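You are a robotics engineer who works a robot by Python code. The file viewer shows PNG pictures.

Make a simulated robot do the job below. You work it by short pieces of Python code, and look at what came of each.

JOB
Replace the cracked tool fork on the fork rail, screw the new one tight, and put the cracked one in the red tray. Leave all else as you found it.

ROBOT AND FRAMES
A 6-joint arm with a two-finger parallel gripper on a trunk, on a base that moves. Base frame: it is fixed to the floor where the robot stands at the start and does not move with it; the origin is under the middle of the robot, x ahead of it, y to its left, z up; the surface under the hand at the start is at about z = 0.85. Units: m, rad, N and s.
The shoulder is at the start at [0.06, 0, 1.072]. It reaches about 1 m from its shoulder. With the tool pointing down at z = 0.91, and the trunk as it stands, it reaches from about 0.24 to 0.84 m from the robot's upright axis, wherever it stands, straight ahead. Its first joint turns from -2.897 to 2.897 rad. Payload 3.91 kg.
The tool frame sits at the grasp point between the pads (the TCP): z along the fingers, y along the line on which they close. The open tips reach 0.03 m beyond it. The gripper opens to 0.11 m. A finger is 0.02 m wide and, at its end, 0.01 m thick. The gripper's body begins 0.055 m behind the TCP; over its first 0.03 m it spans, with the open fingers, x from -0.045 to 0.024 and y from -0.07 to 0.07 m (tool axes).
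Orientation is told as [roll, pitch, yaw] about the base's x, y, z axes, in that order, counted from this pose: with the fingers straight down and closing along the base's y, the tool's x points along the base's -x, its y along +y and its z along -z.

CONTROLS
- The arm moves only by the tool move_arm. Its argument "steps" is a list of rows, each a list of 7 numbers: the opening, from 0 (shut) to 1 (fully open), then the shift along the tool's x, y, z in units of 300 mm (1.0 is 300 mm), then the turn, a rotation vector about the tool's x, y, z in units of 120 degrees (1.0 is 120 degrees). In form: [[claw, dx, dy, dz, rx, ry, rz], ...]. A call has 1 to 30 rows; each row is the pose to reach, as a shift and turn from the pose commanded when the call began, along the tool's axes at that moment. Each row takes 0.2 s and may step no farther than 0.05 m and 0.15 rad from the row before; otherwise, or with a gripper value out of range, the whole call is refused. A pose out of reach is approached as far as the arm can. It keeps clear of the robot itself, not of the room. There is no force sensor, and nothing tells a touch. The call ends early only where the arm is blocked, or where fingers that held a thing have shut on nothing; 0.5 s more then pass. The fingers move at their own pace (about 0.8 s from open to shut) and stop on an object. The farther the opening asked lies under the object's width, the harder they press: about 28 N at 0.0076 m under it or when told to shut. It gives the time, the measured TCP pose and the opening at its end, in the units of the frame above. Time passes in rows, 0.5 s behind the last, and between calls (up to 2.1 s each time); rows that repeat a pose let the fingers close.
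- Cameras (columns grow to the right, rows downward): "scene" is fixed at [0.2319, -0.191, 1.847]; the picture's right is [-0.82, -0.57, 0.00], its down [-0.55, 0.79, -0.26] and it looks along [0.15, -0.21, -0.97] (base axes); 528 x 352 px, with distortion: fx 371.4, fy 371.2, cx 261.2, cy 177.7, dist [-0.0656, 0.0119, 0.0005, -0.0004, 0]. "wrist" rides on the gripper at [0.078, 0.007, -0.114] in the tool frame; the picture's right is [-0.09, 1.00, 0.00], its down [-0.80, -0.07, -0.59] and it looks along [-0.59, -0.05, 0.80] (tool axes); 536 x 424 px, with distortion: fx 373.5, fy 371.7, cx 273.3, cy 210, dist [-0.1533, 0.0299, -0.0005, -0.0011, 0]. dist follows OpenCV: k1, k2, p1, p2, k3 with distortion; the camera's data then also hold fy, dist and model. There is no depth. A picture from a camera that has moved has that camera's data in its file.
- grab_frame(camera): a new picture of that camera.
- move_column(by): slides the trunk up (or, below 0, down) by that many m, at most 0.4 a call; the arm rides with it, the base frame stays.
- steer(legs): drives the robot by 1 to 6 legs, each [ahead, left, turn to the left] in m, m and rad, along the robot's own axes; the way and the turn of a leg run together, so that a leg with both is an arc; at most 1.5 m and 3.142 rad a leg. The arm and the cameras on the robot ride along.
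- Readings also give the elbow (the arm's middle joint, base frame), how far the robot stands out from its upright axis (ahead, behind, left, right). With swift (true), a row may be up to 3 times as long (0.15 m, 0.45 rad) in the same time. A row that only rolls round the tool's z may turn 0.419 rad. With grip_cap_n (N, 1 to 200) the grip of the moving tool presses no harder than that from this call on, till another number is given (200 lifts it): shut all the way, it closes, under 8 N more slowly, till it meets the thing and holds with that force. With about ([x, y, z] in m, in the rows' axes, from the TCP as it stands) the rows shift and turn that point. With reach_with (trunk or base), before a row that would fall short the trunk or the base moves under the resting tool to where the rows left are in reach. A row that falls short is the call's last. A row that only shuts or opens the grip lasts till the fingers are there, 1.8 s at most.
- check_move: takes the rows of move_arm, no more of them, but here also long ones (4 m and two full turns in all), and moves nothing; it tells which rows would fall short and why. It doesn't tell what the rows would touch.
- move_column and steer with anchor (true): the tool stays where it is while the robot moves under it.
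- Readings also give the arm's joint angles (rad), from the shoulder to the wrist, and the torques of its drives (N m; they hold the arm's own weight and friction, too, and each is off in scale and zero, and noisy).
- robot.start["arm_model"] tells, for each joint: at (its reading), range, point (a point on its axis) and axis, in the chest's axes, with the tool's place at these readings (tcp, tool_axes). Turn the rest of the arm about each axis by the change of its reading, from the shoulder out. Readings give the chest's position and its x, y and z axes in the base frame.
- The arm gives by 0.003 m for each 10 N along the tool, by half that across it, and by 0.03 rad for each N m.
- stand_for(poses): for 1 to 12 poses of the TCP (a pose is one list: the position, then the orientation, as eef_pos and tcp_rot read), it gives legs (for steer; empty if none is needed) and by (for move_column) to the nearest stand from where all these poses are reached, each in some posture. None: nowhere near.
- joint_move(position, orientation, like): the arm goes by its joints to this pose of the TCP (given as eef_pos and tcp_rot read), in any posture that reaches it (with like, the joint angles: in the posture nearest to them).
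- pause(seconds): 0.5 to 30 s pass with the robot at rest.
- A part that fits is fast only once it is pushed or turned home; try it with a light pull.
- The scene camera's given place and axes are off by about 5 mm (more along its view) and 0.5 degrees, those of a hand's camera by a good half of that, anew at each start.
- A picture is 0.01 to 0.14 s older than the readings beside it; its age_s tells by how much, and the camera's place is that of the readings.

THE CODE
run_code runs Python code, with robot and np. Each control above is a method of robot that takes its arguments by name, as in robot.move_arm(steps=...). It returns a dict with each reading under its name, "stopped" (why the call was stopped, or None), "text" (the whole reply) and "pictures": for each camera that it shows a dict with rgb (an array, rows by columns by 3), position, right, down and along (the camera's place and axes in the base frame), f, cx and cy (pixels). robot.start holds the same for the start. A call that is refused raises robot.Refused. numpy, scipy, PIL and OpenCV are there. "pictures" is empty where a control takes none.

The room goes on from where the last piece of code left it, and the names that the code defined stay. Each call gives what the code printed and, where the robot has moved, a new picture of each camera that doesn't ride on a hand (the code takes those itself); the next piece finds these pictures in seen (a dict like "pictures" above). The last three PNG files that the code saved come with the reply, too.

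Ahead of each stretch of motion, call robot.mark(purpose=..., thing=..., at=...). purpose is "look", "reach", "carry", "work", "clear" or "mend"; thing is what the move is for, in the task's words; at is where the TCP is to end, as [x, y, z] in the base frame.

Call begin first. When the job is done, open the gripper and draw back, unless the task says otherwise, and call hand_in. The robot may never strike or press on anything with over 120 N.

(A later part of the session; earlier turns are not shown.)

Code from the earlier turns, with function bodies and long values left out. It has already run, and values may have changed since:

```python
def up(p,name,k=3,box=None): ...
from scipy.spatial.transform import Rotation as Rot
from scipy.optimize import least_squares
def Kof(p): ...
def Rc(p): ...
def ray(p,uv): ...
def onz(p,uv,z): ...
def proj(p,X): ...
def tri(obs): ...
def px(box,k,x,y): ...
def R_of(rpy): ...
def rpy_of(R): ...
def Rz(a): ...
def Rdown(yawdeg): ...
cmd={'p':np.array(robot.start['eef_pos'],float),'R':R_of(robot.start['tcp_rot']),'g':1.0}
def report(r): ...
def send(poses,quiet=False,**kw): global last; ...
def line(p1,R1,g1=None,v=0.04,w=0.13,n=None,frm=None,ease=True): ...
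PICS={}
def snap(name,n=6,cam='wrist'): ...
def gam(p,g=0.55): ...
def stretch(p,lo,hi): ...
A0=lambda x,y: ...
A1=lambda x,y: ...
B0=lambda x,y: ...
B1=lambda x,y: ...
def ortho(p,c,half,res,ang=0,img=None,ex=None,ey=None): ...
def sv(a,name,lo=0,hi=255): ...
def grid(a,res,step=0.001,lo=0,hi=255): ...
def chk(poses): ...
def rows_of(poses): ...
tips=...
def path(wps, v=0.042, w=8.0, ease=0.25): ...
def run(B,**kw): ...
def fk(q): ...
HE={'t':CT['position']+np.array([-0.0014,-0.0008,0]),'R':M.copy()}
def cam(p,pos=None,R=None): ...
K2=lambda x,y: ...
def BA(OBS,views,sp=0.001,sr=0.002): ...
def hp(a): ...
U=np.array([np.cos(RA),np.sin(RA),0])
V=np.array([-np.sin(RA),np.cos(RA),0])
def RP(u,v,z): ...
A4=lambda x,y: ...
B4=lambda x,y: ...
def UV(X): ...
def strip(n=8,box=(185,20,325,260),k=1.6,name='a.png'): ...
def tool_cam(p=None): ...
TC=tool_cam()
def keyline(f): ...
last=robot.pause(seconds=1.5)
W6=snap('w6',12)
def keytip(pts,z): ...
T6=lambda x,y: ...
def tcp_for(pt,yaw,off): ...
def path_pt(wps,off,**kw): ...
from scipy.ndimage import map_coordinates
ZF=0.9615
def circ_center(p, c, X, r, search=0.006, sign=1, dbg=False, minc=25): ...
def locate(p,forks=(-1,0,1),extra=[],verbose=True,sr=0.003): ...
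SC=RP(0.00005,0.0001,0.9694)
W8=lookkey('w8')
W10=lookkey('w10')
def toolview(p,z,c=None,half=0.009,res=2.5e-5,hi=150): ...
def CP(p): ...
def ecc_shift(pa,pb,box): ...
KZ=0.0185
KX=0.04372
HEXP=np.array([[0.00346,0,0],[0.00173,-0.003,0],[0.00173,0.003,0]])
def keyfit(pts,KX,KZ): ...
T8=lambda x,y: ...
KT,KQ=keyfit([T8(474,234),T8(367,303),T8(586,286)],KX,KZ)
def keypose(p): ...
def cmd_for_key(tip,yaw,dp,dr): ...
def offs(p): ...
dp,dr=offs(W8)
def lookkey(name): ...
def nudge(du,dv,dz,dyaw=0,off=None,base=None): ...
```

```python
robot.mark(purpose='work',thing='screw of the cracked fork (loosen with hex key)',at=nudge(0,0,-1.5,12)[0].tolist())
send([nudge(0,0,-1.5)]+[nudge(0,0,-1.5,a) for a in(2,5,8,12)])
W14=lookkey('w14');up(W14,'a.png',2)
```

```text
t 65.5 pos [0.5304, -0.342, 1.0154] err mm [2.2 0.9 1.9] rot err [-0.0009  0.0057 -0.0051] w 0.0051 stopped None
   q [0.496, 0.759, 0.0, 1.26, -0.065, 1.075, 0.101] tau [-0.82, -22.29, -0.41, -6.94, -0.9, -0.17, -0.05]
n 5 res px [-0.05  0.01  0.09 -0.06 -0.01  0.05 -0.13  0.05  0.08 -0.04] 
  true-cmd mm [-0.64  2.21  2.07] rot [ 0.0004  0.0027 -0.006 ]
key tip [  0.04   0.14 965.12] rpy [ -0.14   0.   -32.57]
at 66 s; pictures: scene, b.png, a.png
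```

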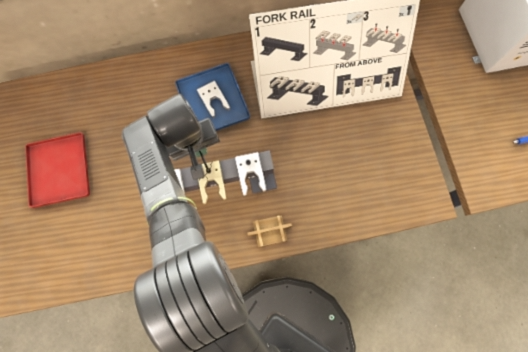

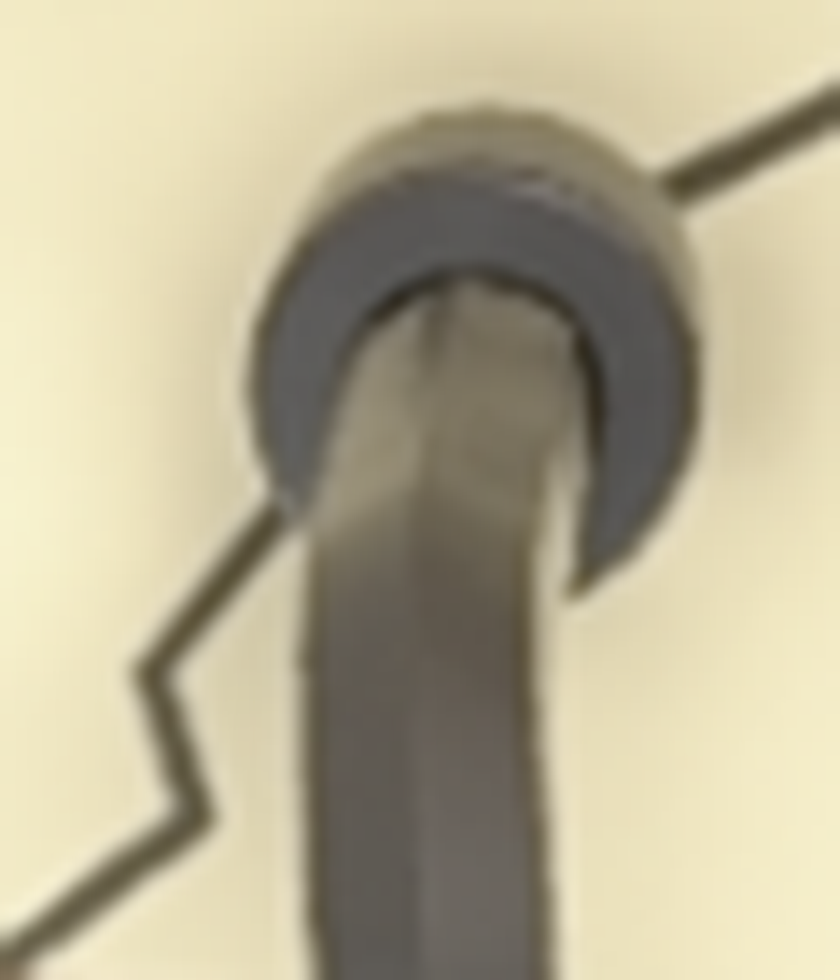

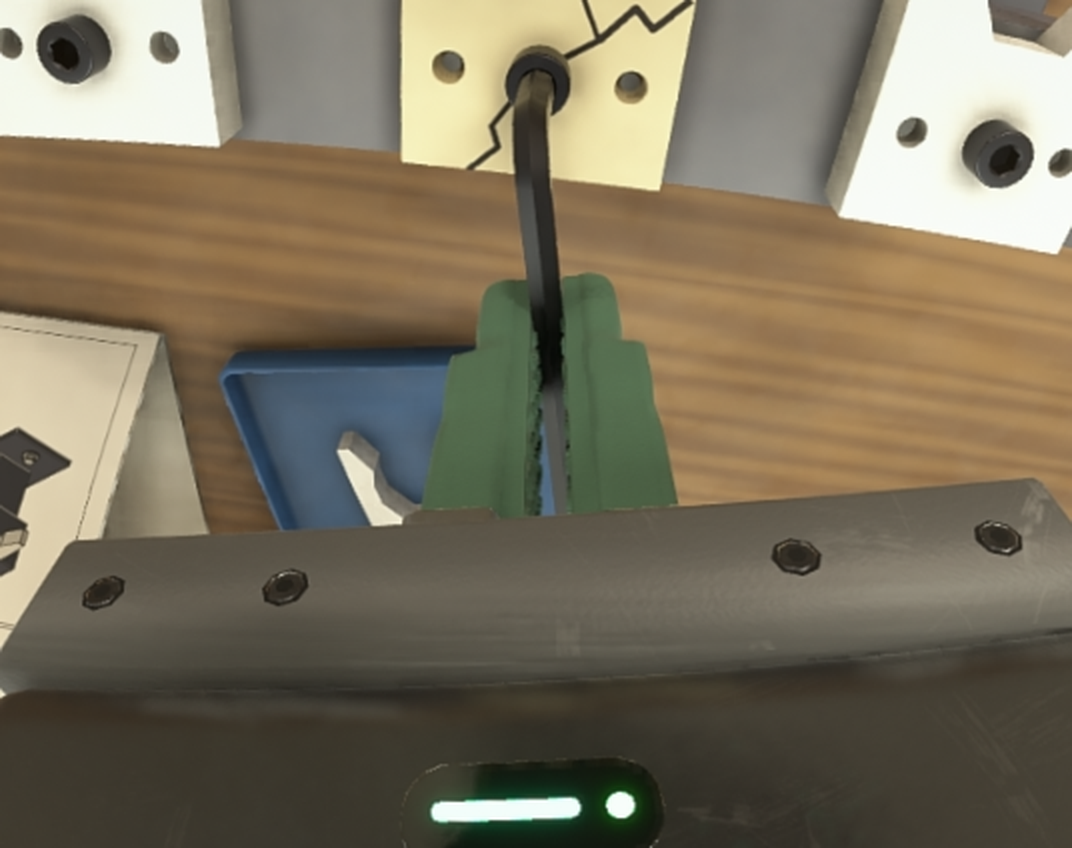

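```python
send([nudge(0,0,0,a) for a in(3,7,11,14)])
W15=lookkey('w15');up(W15,'a.png',2)
```

```text
t 66.7 pos [0.5334, -0.332, 1.0158] err mm [0.9 1.4 2.3] rot err [-0.0019 -0.0001 -0.0014] w 0.0051 stopped None
   q [0.483, 0.749, 0.0, 1.276, -0.049, 1.054, -0.141] tau [0.56, -21.12, -0.59, -5.14, -1.05, 0.25, -0.1]
n 4 res px [ 0.02 -0.05 -0.06  0.08  0.04 -0.05 -0.    0.03] 
  true-cmd mm [-0.52  2.11  2.05] rot [ 0.0014  0.0018 -0.0042]
key tip [  0.03   0.02 965.08] rpy [ -0.04  -0.02 -18.47]
at 67 s; pictures: scene, b.png, a.png
```

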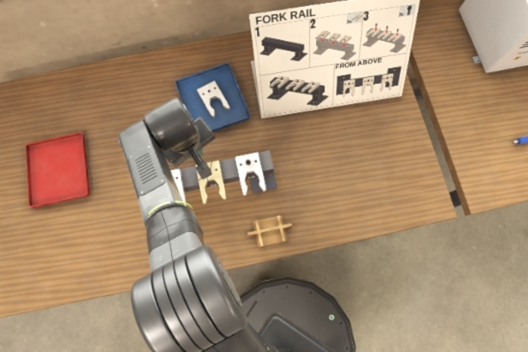

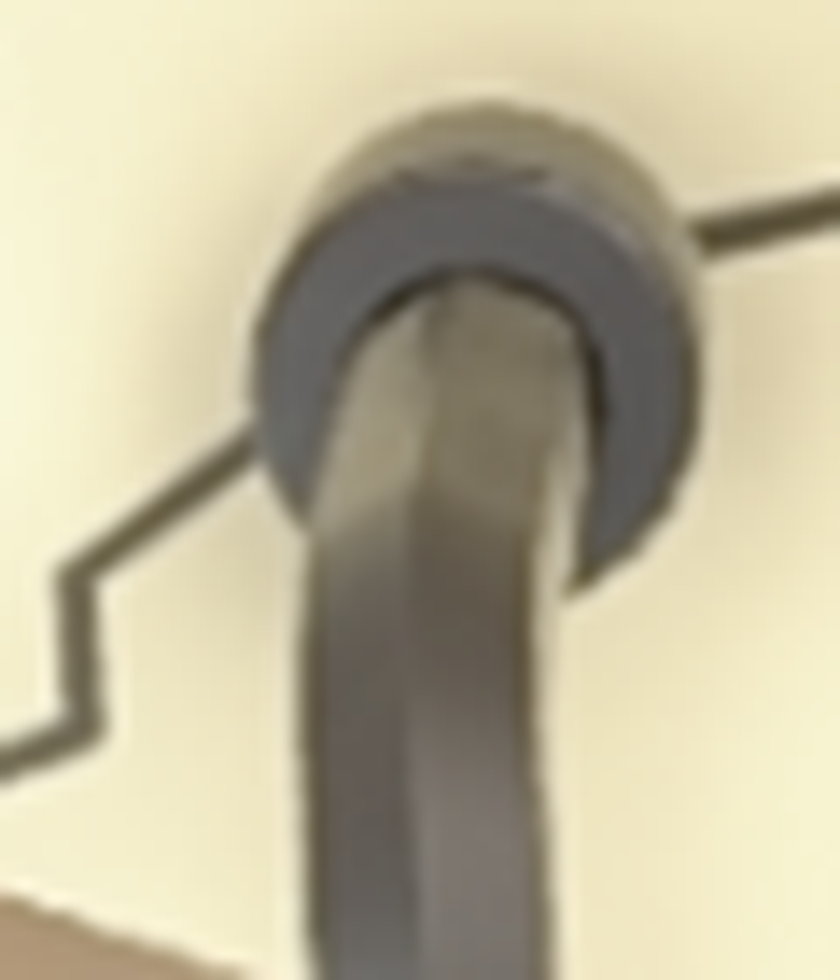

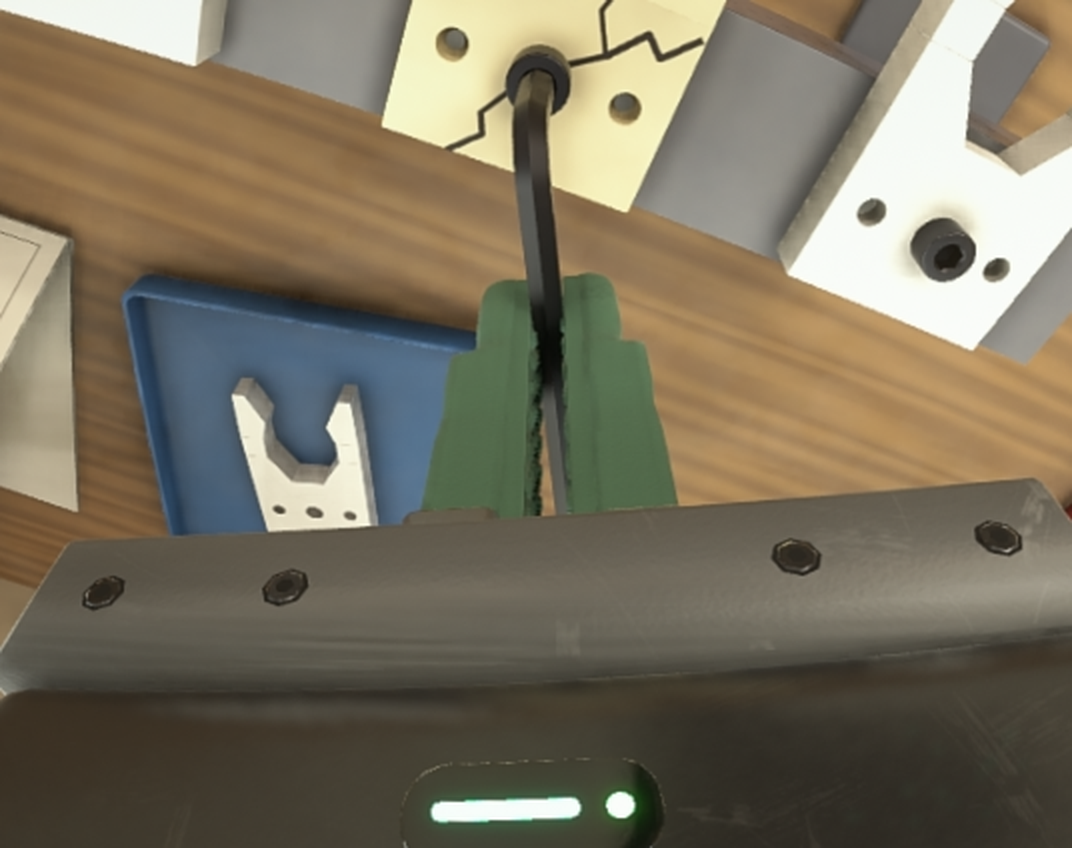

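```python
ang=[4,11,19,27,35,43,51,58,62,64]
robot.mark(purpose='work',thing='screw of the cracked fork (loosen with hex key)',at=nudge(0,0,0.8,64)[0].tolist())
send([nudge(0,0,0.8*a/64,a) for a in ang])
W16=lookkey('w16');up(W16,'a.png',2)
```

```text
t 68.9 pos [0.5223, -0.2868, 1.0151] err mm [1.6 3.  0.8] rot err [ 0.0021 -0.0018  0.0007] w 0.0051 stopped None
   q [0.45, 0.682, 0.0, 1.377, 0.045, 1.012, -1.272] tau [1.44, -20.86, -0.31, -5.59, -1.4, 0.46, -0.09]
n 0 res px [] 
  true-cmd mm [ 1.3  2.3 -0.4] rot [0.0005 0.0022 0.    ]
key tip [  1.21  -1.27 963.39] rpy [ 0.03 -0.08 45.77]
at 69 s; pictures: scene, b.png, a.png
```

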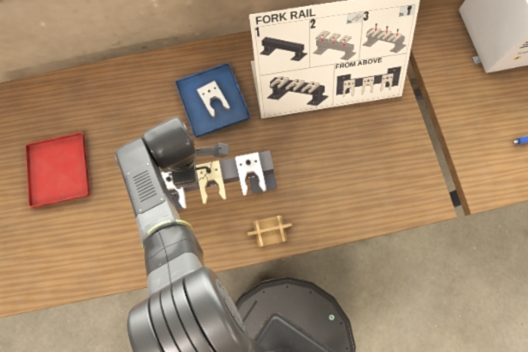

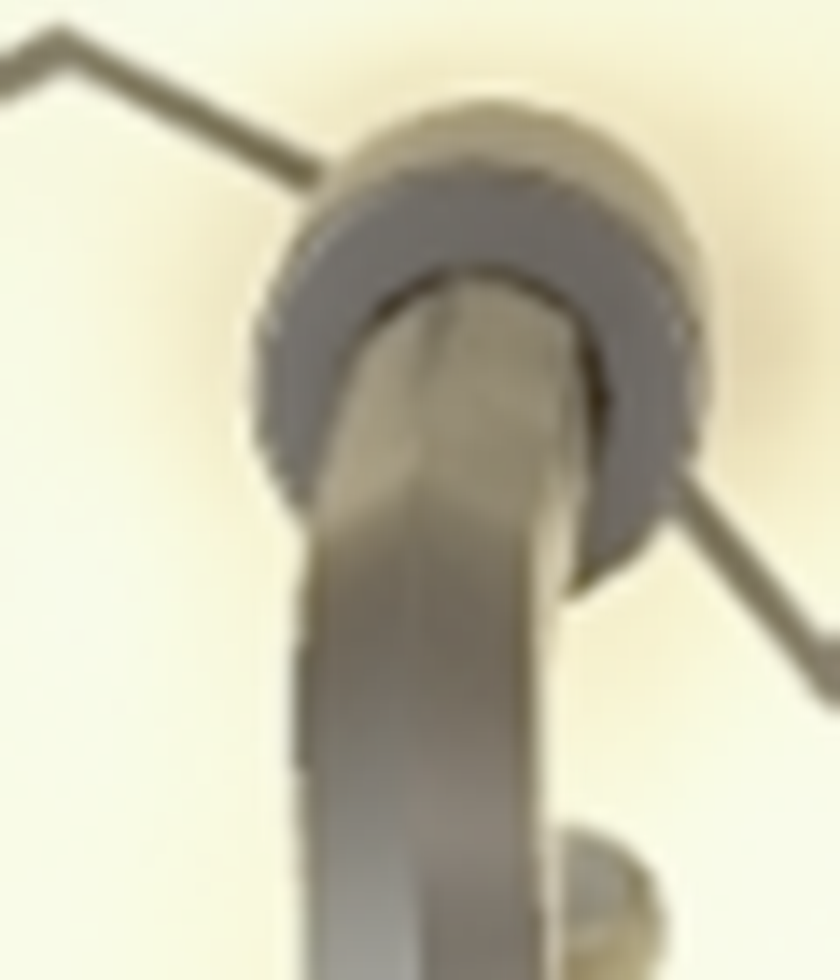

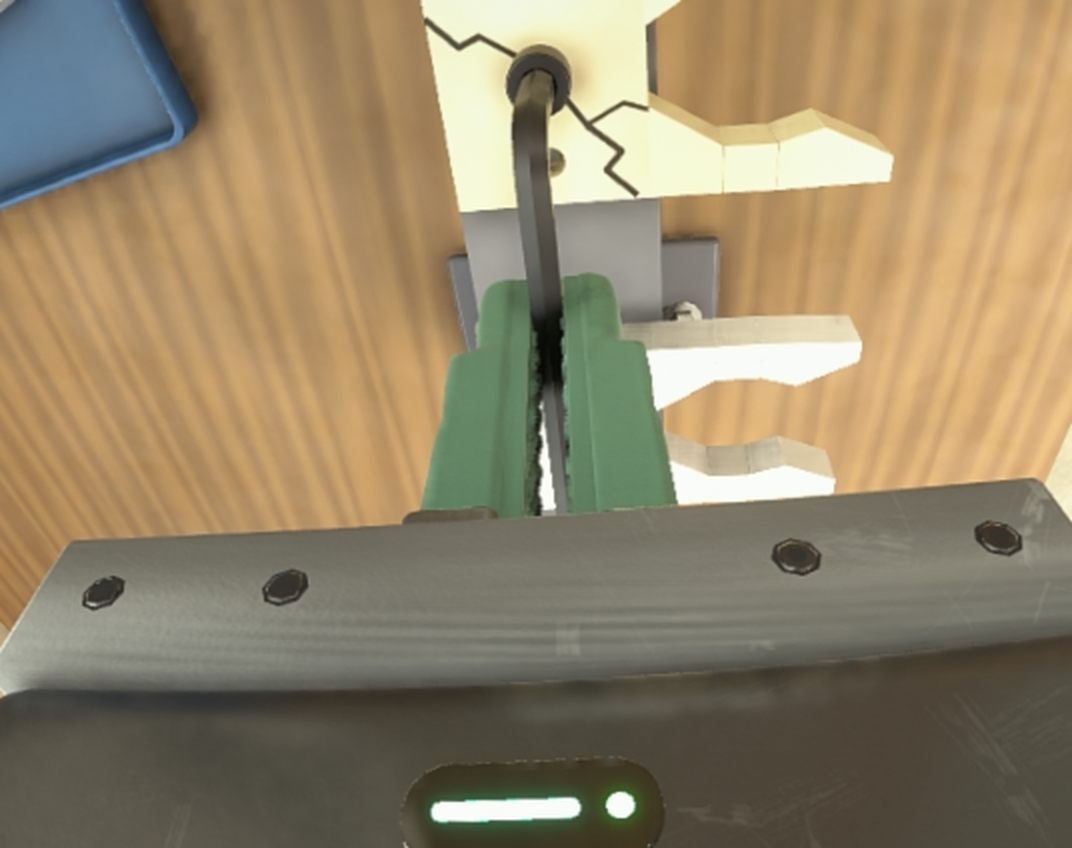

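```python
robot.mark(purpose='carry',thing='hex key',at=W6['cp'].tolist())
send([nudge(0.4,0,2),nudge(0.4,0,6),nudge(0.4,0,11),nudge(-10,8,16),nudge(-28,20,18)])
W17=lookkey('w17');up(W17,'a.png',2)
def hexang(p,c):
    th=np.radians(np.arange(0,360,3.));g=p['f32'].mean(2);z=0
    for r in(0.0029,0.0031,0.0033,0.0035):
        uv=proj(CP(p),np.array(c)+[0,0,-0.0003]+r*np.c_[np.cos(th),np.sin(th),0*th]);I=map_coordinates(g,[uv[:,1],uv[:,0]],order=3)
        z+=(-(I-I.mean())*np.exp(6j*th)).mean()/4
    return round(np.degrees(np.angle(z))/6%60,1),round(abs(z),2)
print(hexang(W17,SC+[0,0,0.0003]))
sv(grid(ortho(CP(W17),SC+[0,0,0.0003],0.009,2.5e-5),2.5e-5,hi=120),'c.png')
```

```text
t 70.5 pos [0.4882, -0.2946, 1.0328] err mm [1.3 1.7 0.5] rot err [ 0.0028  0.0004 -0.0042] w 0.0051 stopped None
   q [0.492, 0.613, 0.0, 1.438, 0.049, 1.025, -1.312] tau [-0.95, -20.36, -0.12, -6.7, -1.16, 0.02, 0.03]
n 2 res px [ 0.01 -0.04 -0.01  0.05] 
  true-cmd mm [-1.2   1.45  1.3 ] rot [ 0.0007  0.0019 -0.0036]
key tip [-29.12  20.1  983.08] rpy [ 0.02 -0.1  45.57]
(np.float64(41.3), np.float64(3.97))
at 70 s; pictures: scene, b.png, a.png, c.png
```

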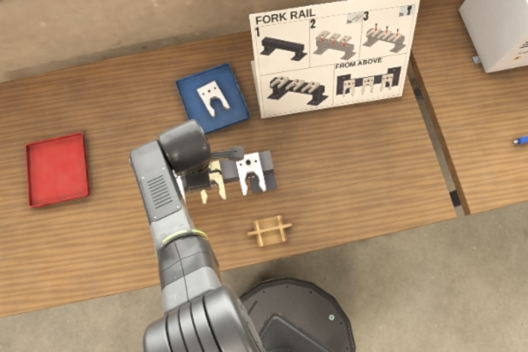

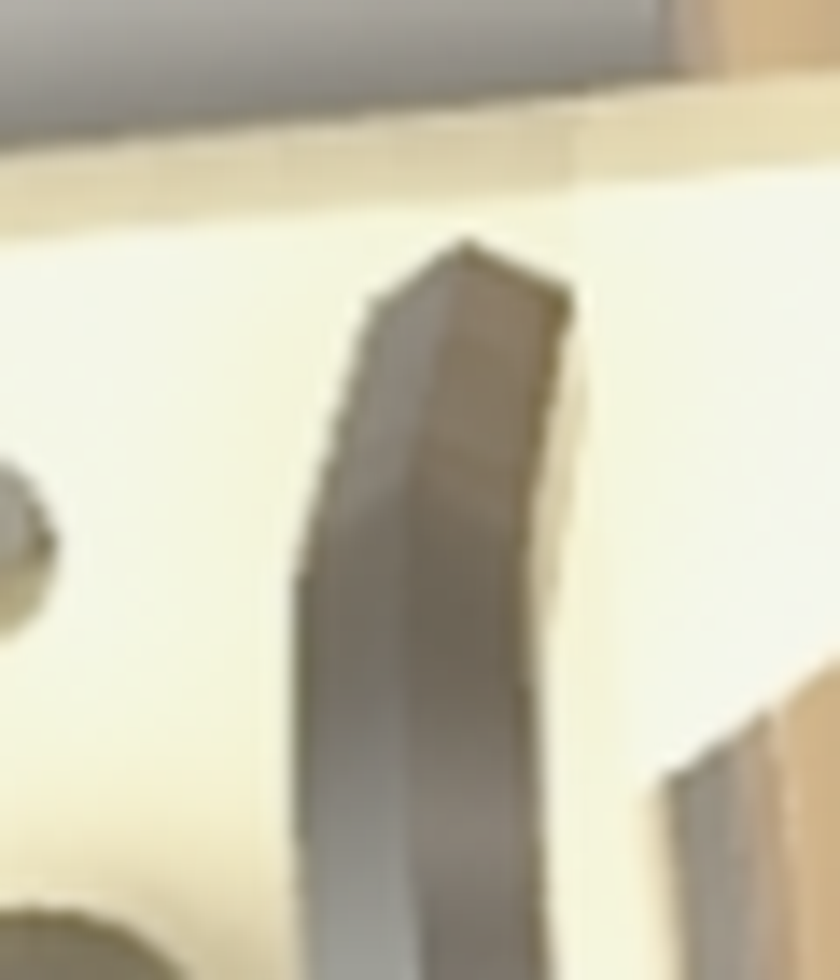

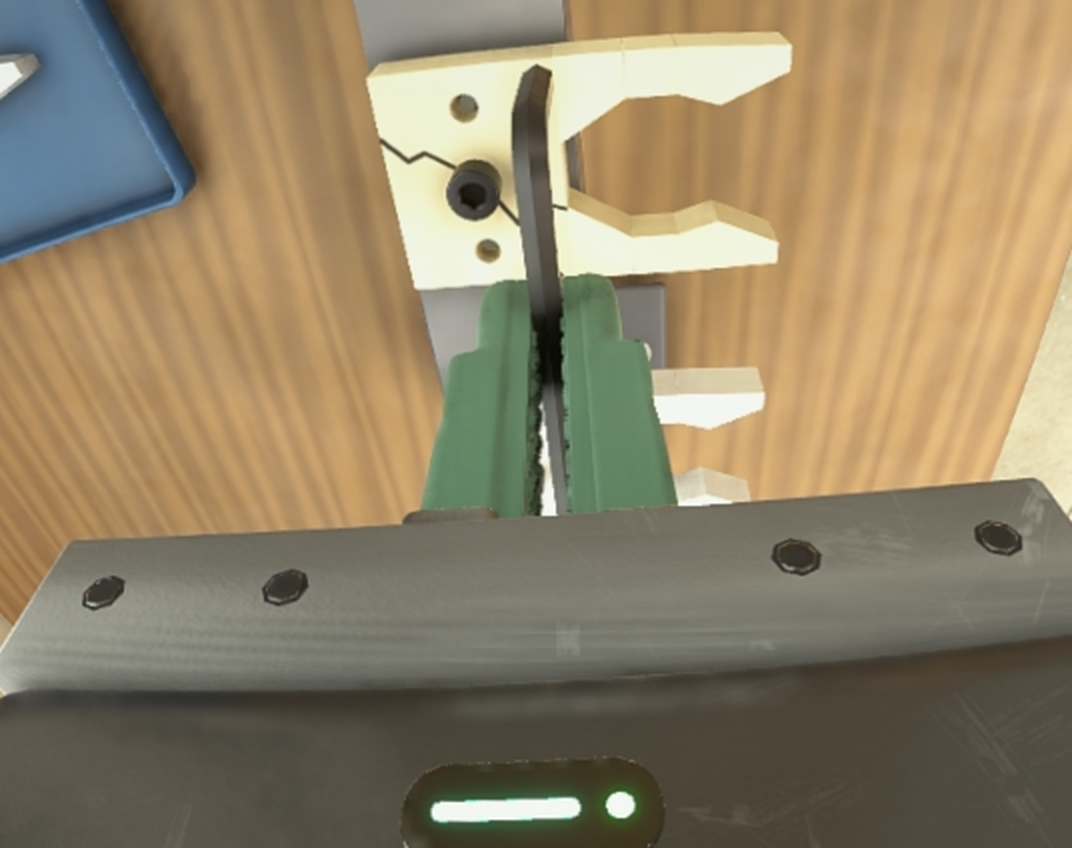

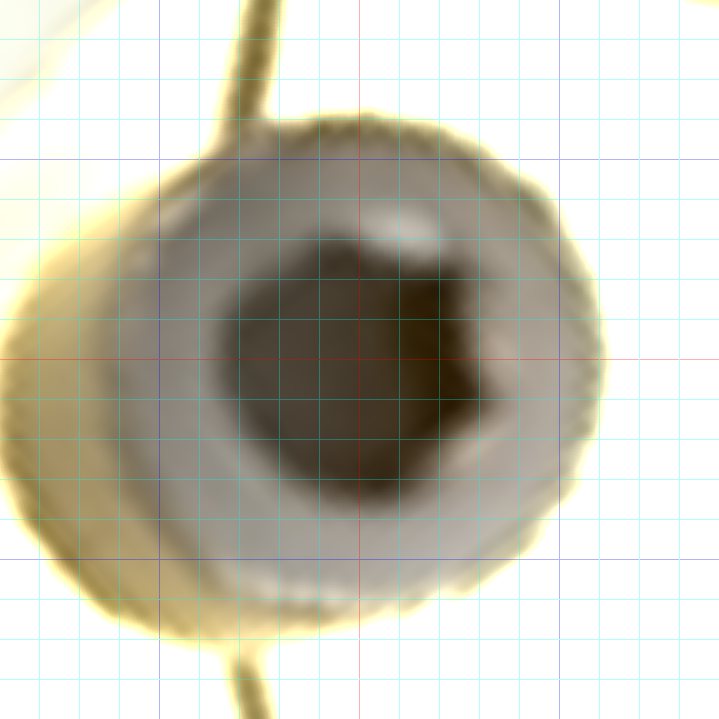

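```python
dp=np.array([0.0003,0.0013,0.0006]);dr=np.array([0.0005,0.002,0])
def kp(u,v,z,yaw,g=0): return (*cmd_for_key(RP(u/1e3,v/1e3,z/1e3),yaw,dp,dr),g)
ps=[kp(-42,25,983,46),kp(-72,35,983,46.2),kp(-104,46,982,46.45),kp(-130,54,978,46.45),kp(-143,57,966,46.45),kp(-143.5,57,950,46.45),kp(-143.5,57,938,46.45),kp(-143.5,57,932.8,46.45)]
robot.mark(purpose='carry',thing='hex key',at=ps[-1][0].tolist())
send(ps)
W18=lookkey('w18');up(W18,'a.png',2)
```

```text
t 72.4 pos [0.3795, -0.3513, 0.9841] err mm [0.1 1.8 1.4] rot err [-0.0003  0.0052 -0.0039] w 0.0051 stopped None
   q [0.716, 0.616, 0.0, 1.611, 0.065, 0.864, -1.562] tau [-0.78, -18.28, -0.36, -5.66, -0.96, 0.01, -0.02]
n 2 res px [ 0.01 -0.03 -0.01  0.04] 
  true-cmd mm [-1.49  1.17  0.9 ] rot [ 0.0008  0.0014 -0.0036]
key tip [-144.8    58.35  933.07] rpy [-0.01 -0.04 46.24]
at 72 s; pictures: scene, b.png, a.png
```

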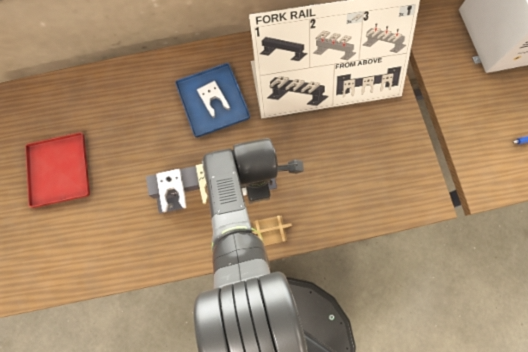

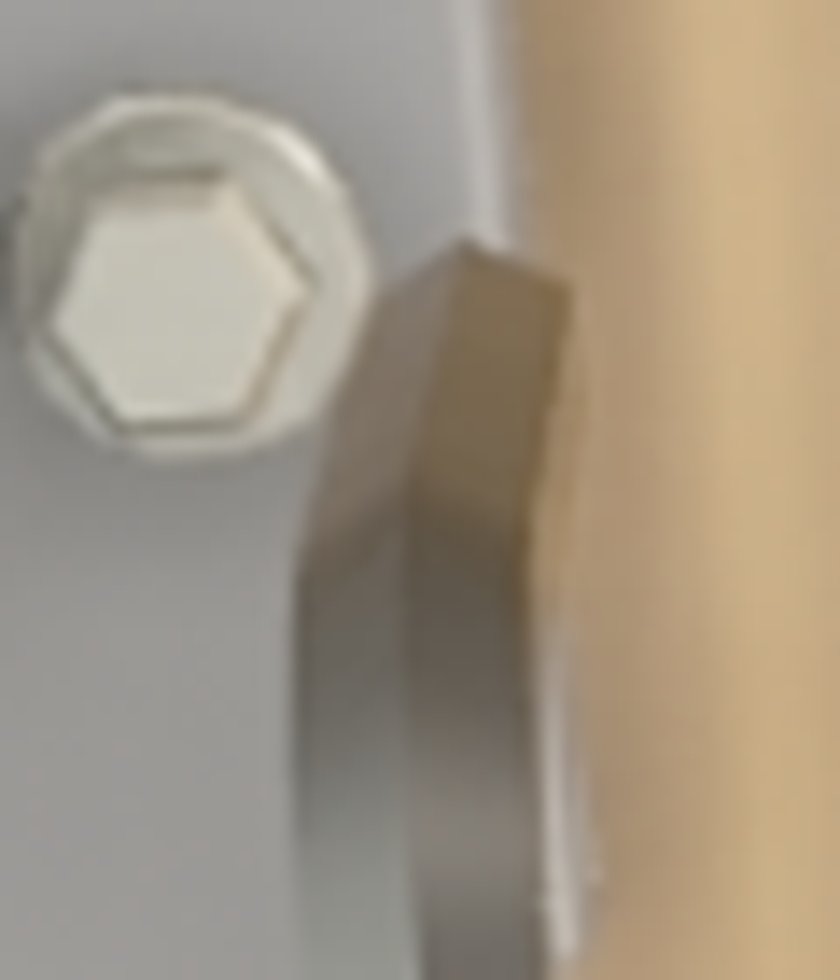

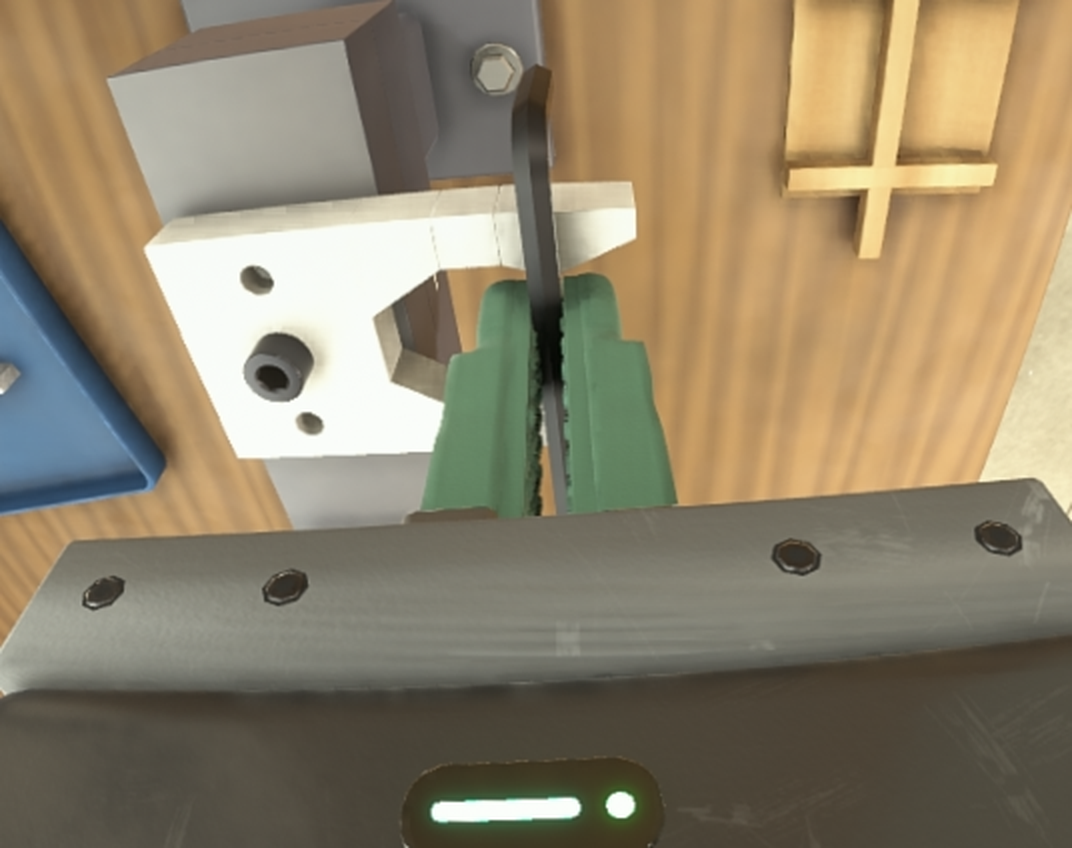

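```python
KEYPARK=dict(p=W18['pos']+W18['R']@KT,R=W18['R']@KQ)
p0,Rk=cmd['p'].copy(),cmd['R'].copy()
robot.mark(purpose='clear',thing='hex key',at=(p0+[0,0,0.03]).tolist())
send([(p0,Rk,0.18),(p0+[0,0,0.010],Rk,0.18),(p0+[0,0,0.028],Rdown(44),0.18)]);cmd['yaw']=44.
W19=snap('w19',2);up(W19,'b.png',1.5)
dp=np.array([-0.0006,0.002,0.0008])
t=RP(0,0,0.9927)-dp
robot.mark(purpose='reach',thing='screw of the cracked fork',at=t.tolist())
B=path([list(RP(-0.06,0.035,1.018)-dp)+[-60,0.22],list(RP(-0.002,0.001,1.008)-dp)+[-170,0.22],list(t)+[-203,0.22]],w=21);print(len(B))
run(B,swift=True)
def lookscrew(name,zh=None,n=8,save=True):
    p=snap(name,n);pos,R=locate(p);print('  pads centre',UV(pos+R@[0,0,0.03]).round(2))
    if save: up(p,'a.png',2.5)
    return p
W20=lookscrew('w20')
```

```text
t 74.1 pos [0.3795, -0.3519, 1.0119] err mm [0.1 1.2 1.2] rot err [0.0015 0.0028 0.0001] w 0.02 stopped None
   q [0.695, 0.588, 0.0, 1.566, -0.002, 0.991, -1.461] tau [-0.67, -18.74, -0.55, -6.39, -0.95, -0.04, -0.09]
13
t 77.2 pos [0.4929, -0.3204, 0.994] err mm [1.2 0.3 2.1] rot err [ 0.0038 -0.0038  0.0088] w 0.0227 stopped None
   q [0.518, 0.728, 0.0, 1.375, 0.005, 1.037, 3.012] tau [-0.55, -20.64, -0.28, -4.28, -0.99, 0.25, -0.02]
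n 3 res px [-0.08  0.02  0.12 -0.04 -0.02  0.02] 
  true-cmd mm [ 0.74 -0.86  2.18] rot [0.0025 0.0003 0.0103]
  pads centre [ -1.1   -2.88 964.08]
at 77 s; pictures: scene, b.png, a.png
```

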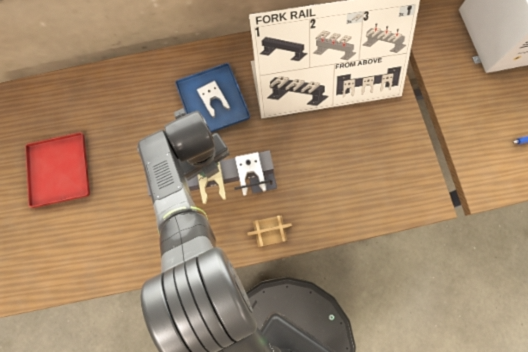

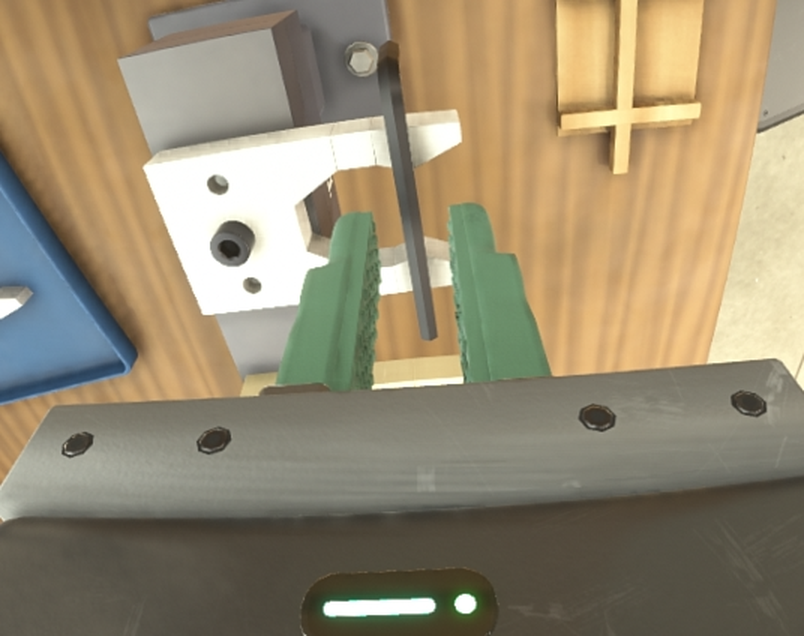

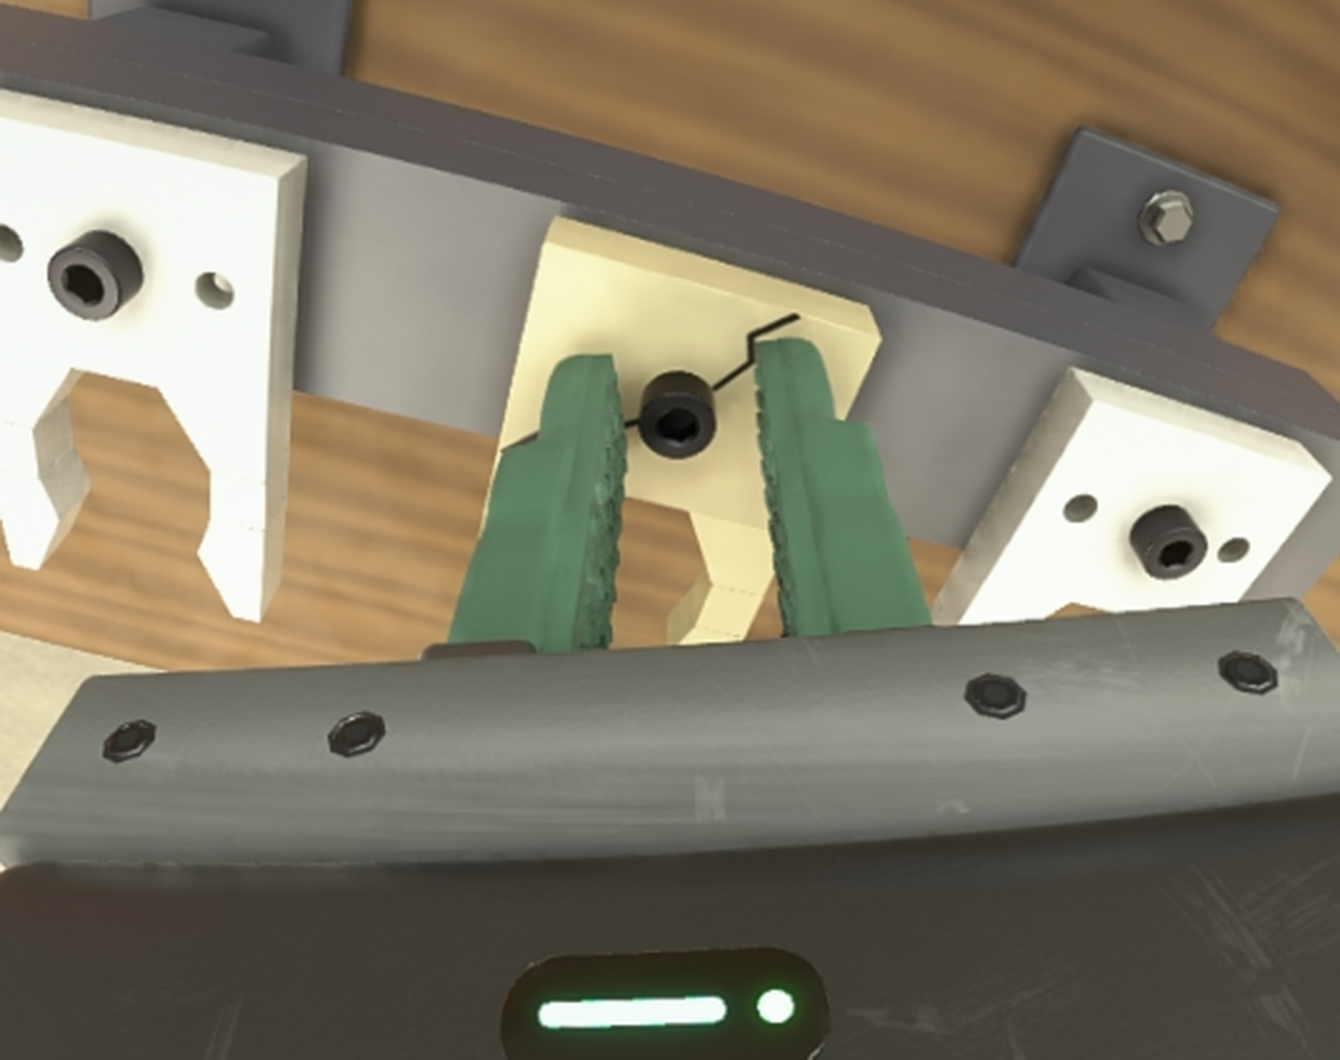

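```python
W21=lookscrew('w21',save=False)
def head_in_tool(p,z,r=0.0065):
    c=dict(CP(p));X=RP(0,0,z);o=circ_center(p,c,X,r,0.003)
    return o
print(last['text'])
```

```text
n 3 res px [-0.09  0.03  0.12 -0.04 -0.02  0.02] 
  true-cmd mm [ 0.74 -0.85  2.18] rot [0.0025 0.0003 0.0104]
  pads centre [ -1.1   -2.88 964.08]
t: 77.2
eef_pos: [0.4929, -0.3204, 0.994]
tcp_rot: [-0.005, 0.002, 2.749]
width: 0.0227
joint angles: [0.518, 0.728, 0.0, 1.375, 0.005, 1.037, 3.012]
joint torques: [-0.55, -20.64, -0.28, -4.28, -0.99, 0.25, -0.02]
elbow: [0.2733, -0.1213, 1.4252]
joints allow a turn about the tool's z of: [0.0, -5.934]
trunk travel left (down, up): [-0.487, 0.053]
robot x, y, heading: [0.0018, -0.002, -0.002]
stands out: [0.588, 0.28, 0.28, 0.383]
chest position: [0.0019, 0.0002, 1.0716]
chest axes: [[1.0, 0.0002, -0.001], [-0.0002, 1.0, 0.0008], [0.001, -0.0008, 1.0]]
at 77 s; pictures: none, as the robot has not moved
```

```python
for n in('w1','w4','w7','w8','w13','w15','w17','w18','w21'):
    p=PICS[n];f,Rf=fk(p['q']);print(n,round(np.degrees(rpy_of(p['cR'])[2])),'fk-cmd',((f+[0,0,1.0705]-p['cp'])*1e3).round(1),'vis-fk',((p['pos']-f-[0,0,1.0705])*1e3).round(1),'vis-read',((p['pos']-p['tp'])*1e3).round(1))
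t=cmd['p']+0.0007*U+0.0018*V-[0,0,0.0008]
run([list(t)+[-198,0.22]])
W22=lookscrew('w22')
```

```text
w1 -115 fk-cmd [-0.3  4.8 -0.6] vis-fk [ 0.7 -1.8  0.1] vis-read [-0.9 -0.5  0.2]
w4 46 fk-cmd [ 2.1  4.7 -0.2] vis-fk [-0.5 -2.6  0.1] vis-read [-2.   0.4 -0.5]
w7 -46 fk-cmd [-0.6  3.5  1.3] vis-fk [ 0.  -1.1 -0.4] vis-read [-1.9  1.1 -0.3]
w8 -47 fk-cmd [-0.1  4.   1.6] vis-fk [-0.2 -1.5 -0.2] vis-read [-0.9  0.   0.1]
w13 -44 fk-cmd [0.1 3.3 1.3] vis-fk [-0.7 -1.1 -0. ] vis-read [-1.7  1.  -0.3]
w15 -18 fk-cmd [-0.3  3.3  2.1] vis-fk [-0.3 -1.1 -0. ] vis-read [-1.5  0.7 -0.2]
w17 46 fk-cmd [-0.1  4.2  1.3] vis-fk [-1.1 -2.8 -0. ] vis-read [-2.5 -0.3  0.8]
w18 47 fk-cmd [-0.7  3.8  1.1] vis-fk [-0.7 -2.6 -0.2] vis-read [-1.6 -0.6 -0.6]
w21 157 fk-cmd [0.1 1.4 2.3] vis-fk [ 0.6 -2.2 -0.2] vis-read [-0.5 -1.2  0.1]
t 77.9 pos [0.4925, -0.3208, 0.9935] err mm [ 1.6 -1.8  2.4] rot err [-0.0003 -0.0041 -0.0034] w 0.0227 stopped None
   q [0.515, 0.723, 0.0, 1.386, 0.0, 1.028, 2.944] tau [-0.87, -19.37, -0.22, -5.31, -0.66, 0.27, 0.0]
n 3 res px [-0.06  0.03  0.08 -0.03 -0.01  0.01] 
  true-cmd mm [ 0.76 -0.69  2.98] rot [ 0.0011  0.0016 -0.0032]
  pads centre [ -0.33  -0.98 964.08]
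at 78 s; pictures: scene, a.png
```

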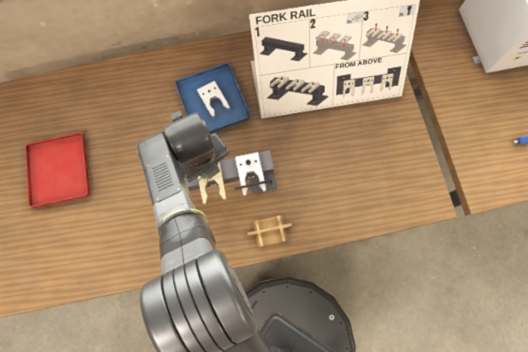

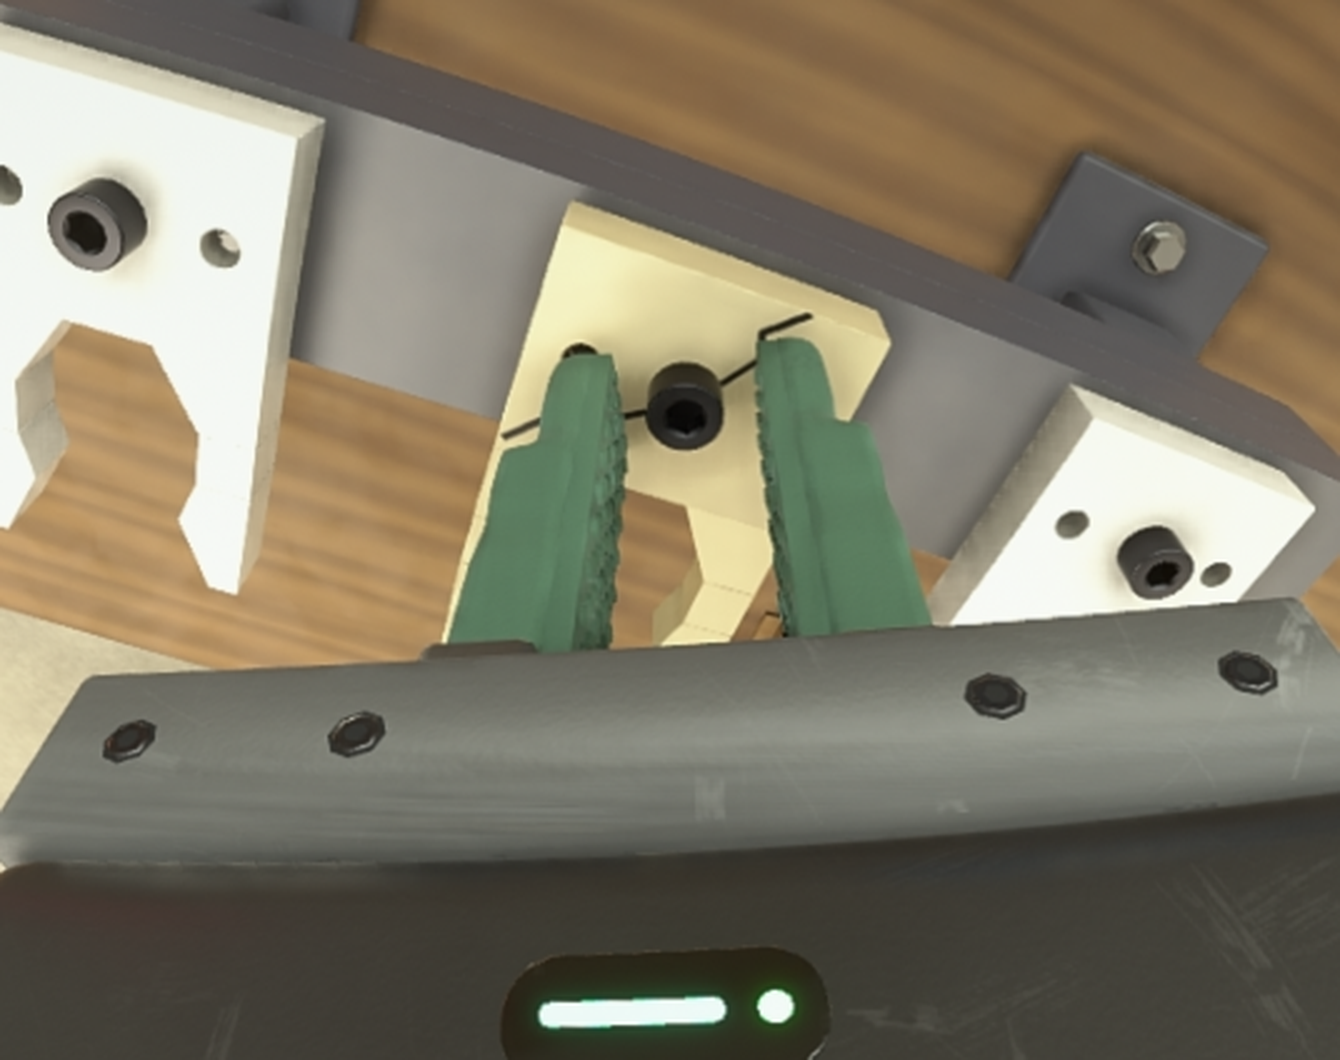

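```python
HE['t']=HE['t']+[0.00095,0.0003,0];TC=tool_cam();ZT=0.0326
for a,b in(('Ln','Rn'),('Lf','Rf')):
    o,d1=ray(TC,tips[a]);o,d2=ray(TC,tips[b])
    tt=np.linalg.lstsq(np.c_[-d1,d2],np.array([0,0.112,0]),rcond=None)[0]
    print(o+tt[0]*d1,o+tt[1]*d2)
BIAS=np.array([-0.00025,0.00185,0.0007])
t=RP(0,0,ZF+0.0012+ZT)-BIAS
robot.mark(purpose='reach',thing='screw of the cracked fork',at=t.tolist())
run([list(t)+[-198,0.2]])
def lookscrew(name,n=8,save=True):
    p=snap(name,n);pos,R=locate(p);print('  tips centre',UV(pos+R@[0,0,ZT]).round(2))
    if save: up(p,'a.png',2.5)
    return p
W23=lookscrew('w23')
```

```text
[ 0.0093 -0.0558  0.0324] [0.0094 0.0562 0.0324]
[-0.01   -0.0558  0.0327] [-0.0103  0.0562  0.0326]
t 78.5 pos [0.4917, -0.3194, 0.9946] err mm [0.4 1.1 0. ] rot err [ 0.0029 -0.0009 -0.0024] w 0.0228 stopped None
   q [0.515, 0.724, 0.0, 1.381, 0.002, 1.035, 2.941] tau [-0.47, -23.1, -0.26, -6.51, -0.95, 0.06, -0.08]
n 3 res px [-0.03  0.02  0.03 -0.03 -0.    0.01] 
  true-cmd mm [0.16 1.35 0.13] rot [ 0.0009  0.0018 -0.0005]
  tips centre [ -0.1   -0.58 962.13]
at 79 s; pictures: scene, a.png
```

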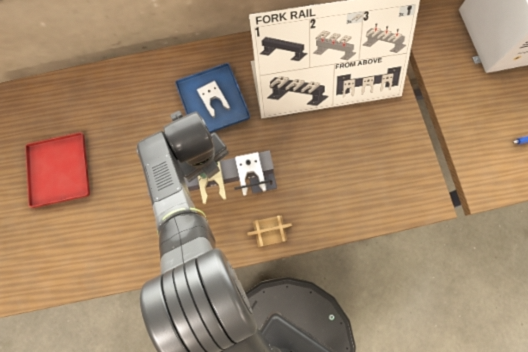

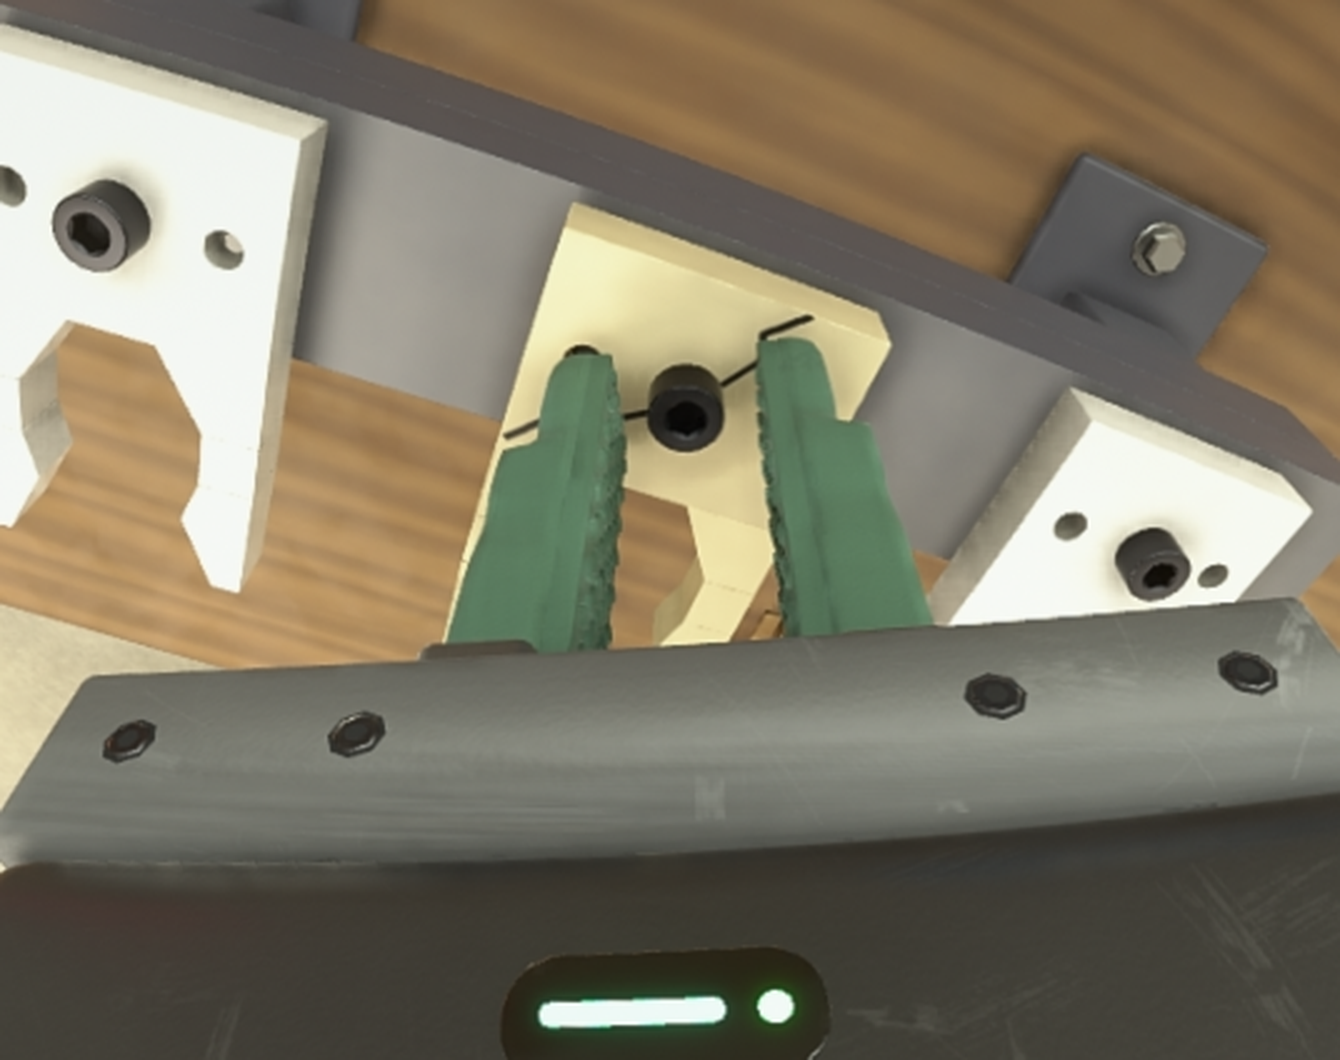

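```python
YA,YB=-198.,138.
def roll_rows(p0,y0,y1,dz,g,step=23.):
    n=int(np.ceil(abs(y1-y0)/step))+1;st=np.ones(n);st[0]=st[-1]=.5;s=np.cumsum(st)/st.sum()
    return [[p0[0],p0[1],p0[2]+dz*k,y0+(y1-y0)*k,g] for k in s]
def headz(p,zlo=0.968,zhi=0.99,at=None):
    c=CP(p);g=p['f32'].mean(2);best=[];at=RP(0.00005,0.0001,0) if at is None else at
    a0=np.arctan2(*(at-c['position'])[1::-1]);th=a0+np.radians(np.arange(-50,51,5));D=np.c_[np.cos(th),np.sin(th),0*th]
    zs=np.arange(zlo,zhi,5e-5)
    for z in zs:
        I=[map_coordinates(g,proj(c,np.array([at[0],at[1],z])+r*D).T[::-1],order=1).mean() for r in(0.0061,0.0067)];best.append(I[1]-I[0])
    return zs[np.argmax(best)]
z0=headz(W23);print('head z',z0,hexang(W23,RP(0,0,z0)))
t=cmd['p'].copy()
robot.mark(purpose='work',thing='screw of the cracked fork (spin out)',at=(t+[0,0,0.0014]).tolist())
run([list(t)+[YA,0]]+roll_rows(t,YA,YB,0.0014,0),swift=True)
Wa=lookscrew('s1a',save=False);up(Wa,'b.png',1.5)
t=cmd['p'].copy()
run([list(t)+[YB,0.19]]+roll_rows(t,YB,YA,0,0.19))
Wb=lookscrew('s1b');z1=headz(Wb);print('head z',z1,hexang(Wb,RP(0,0,z1)))
```

```text
head z 0.9694499999999998 (np.float64(41.0), np.float64(2.48))
t 83.0 pos [0.4922, -0.3207, 0.9956] err mm [ 0.9 -0.1 -0.4] rot err [0.0004 0.005  0.0025] w 0.0113 stopped None
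   q [0.511, 0.723, 0.0, 1.379, -0.003, 1.042, -2.922] tau [-1.42, -24.66, -0.29, -6.39, -1.1, 0.27, -0.02]
n 3 res px [ 0.01  0.   -0.05  0.01  0.05 -0.02] 
  true-cmd mm [0.54 1.3  0.14] rot [-0.0012  0.0037 -0.0018]
  tips centre [  0.04  -0.89 963.54]
t 87.3 pos [0.4918, -0.319, 0.9972] err mm [0.5 1.5 1.2] rot err [-0.001   0.0003 -0.0034] w 0.0204 stopped None
   q [0.513, 0.721, 0.0, 1.381, -0.003, 1.038, 2.946] tau [-0.8, -23.27, -0.51, -5.91, -1.08, -0.07, -0.08]
n 3 res px [-0.02  0.11  0.02 -0.12 -0.    0.01] 
  true-cmd mm [0.45 1.17 1.1 ] rot [ 0.      0.0026 -0.002 ]
  tips centre [ -0.07  -0.91 964.5 ]
head z 0.9706499999999997 (np.float64(18.1), np.float64(3.48))
at 87 s; pictures: scene, b.png, a.png
```

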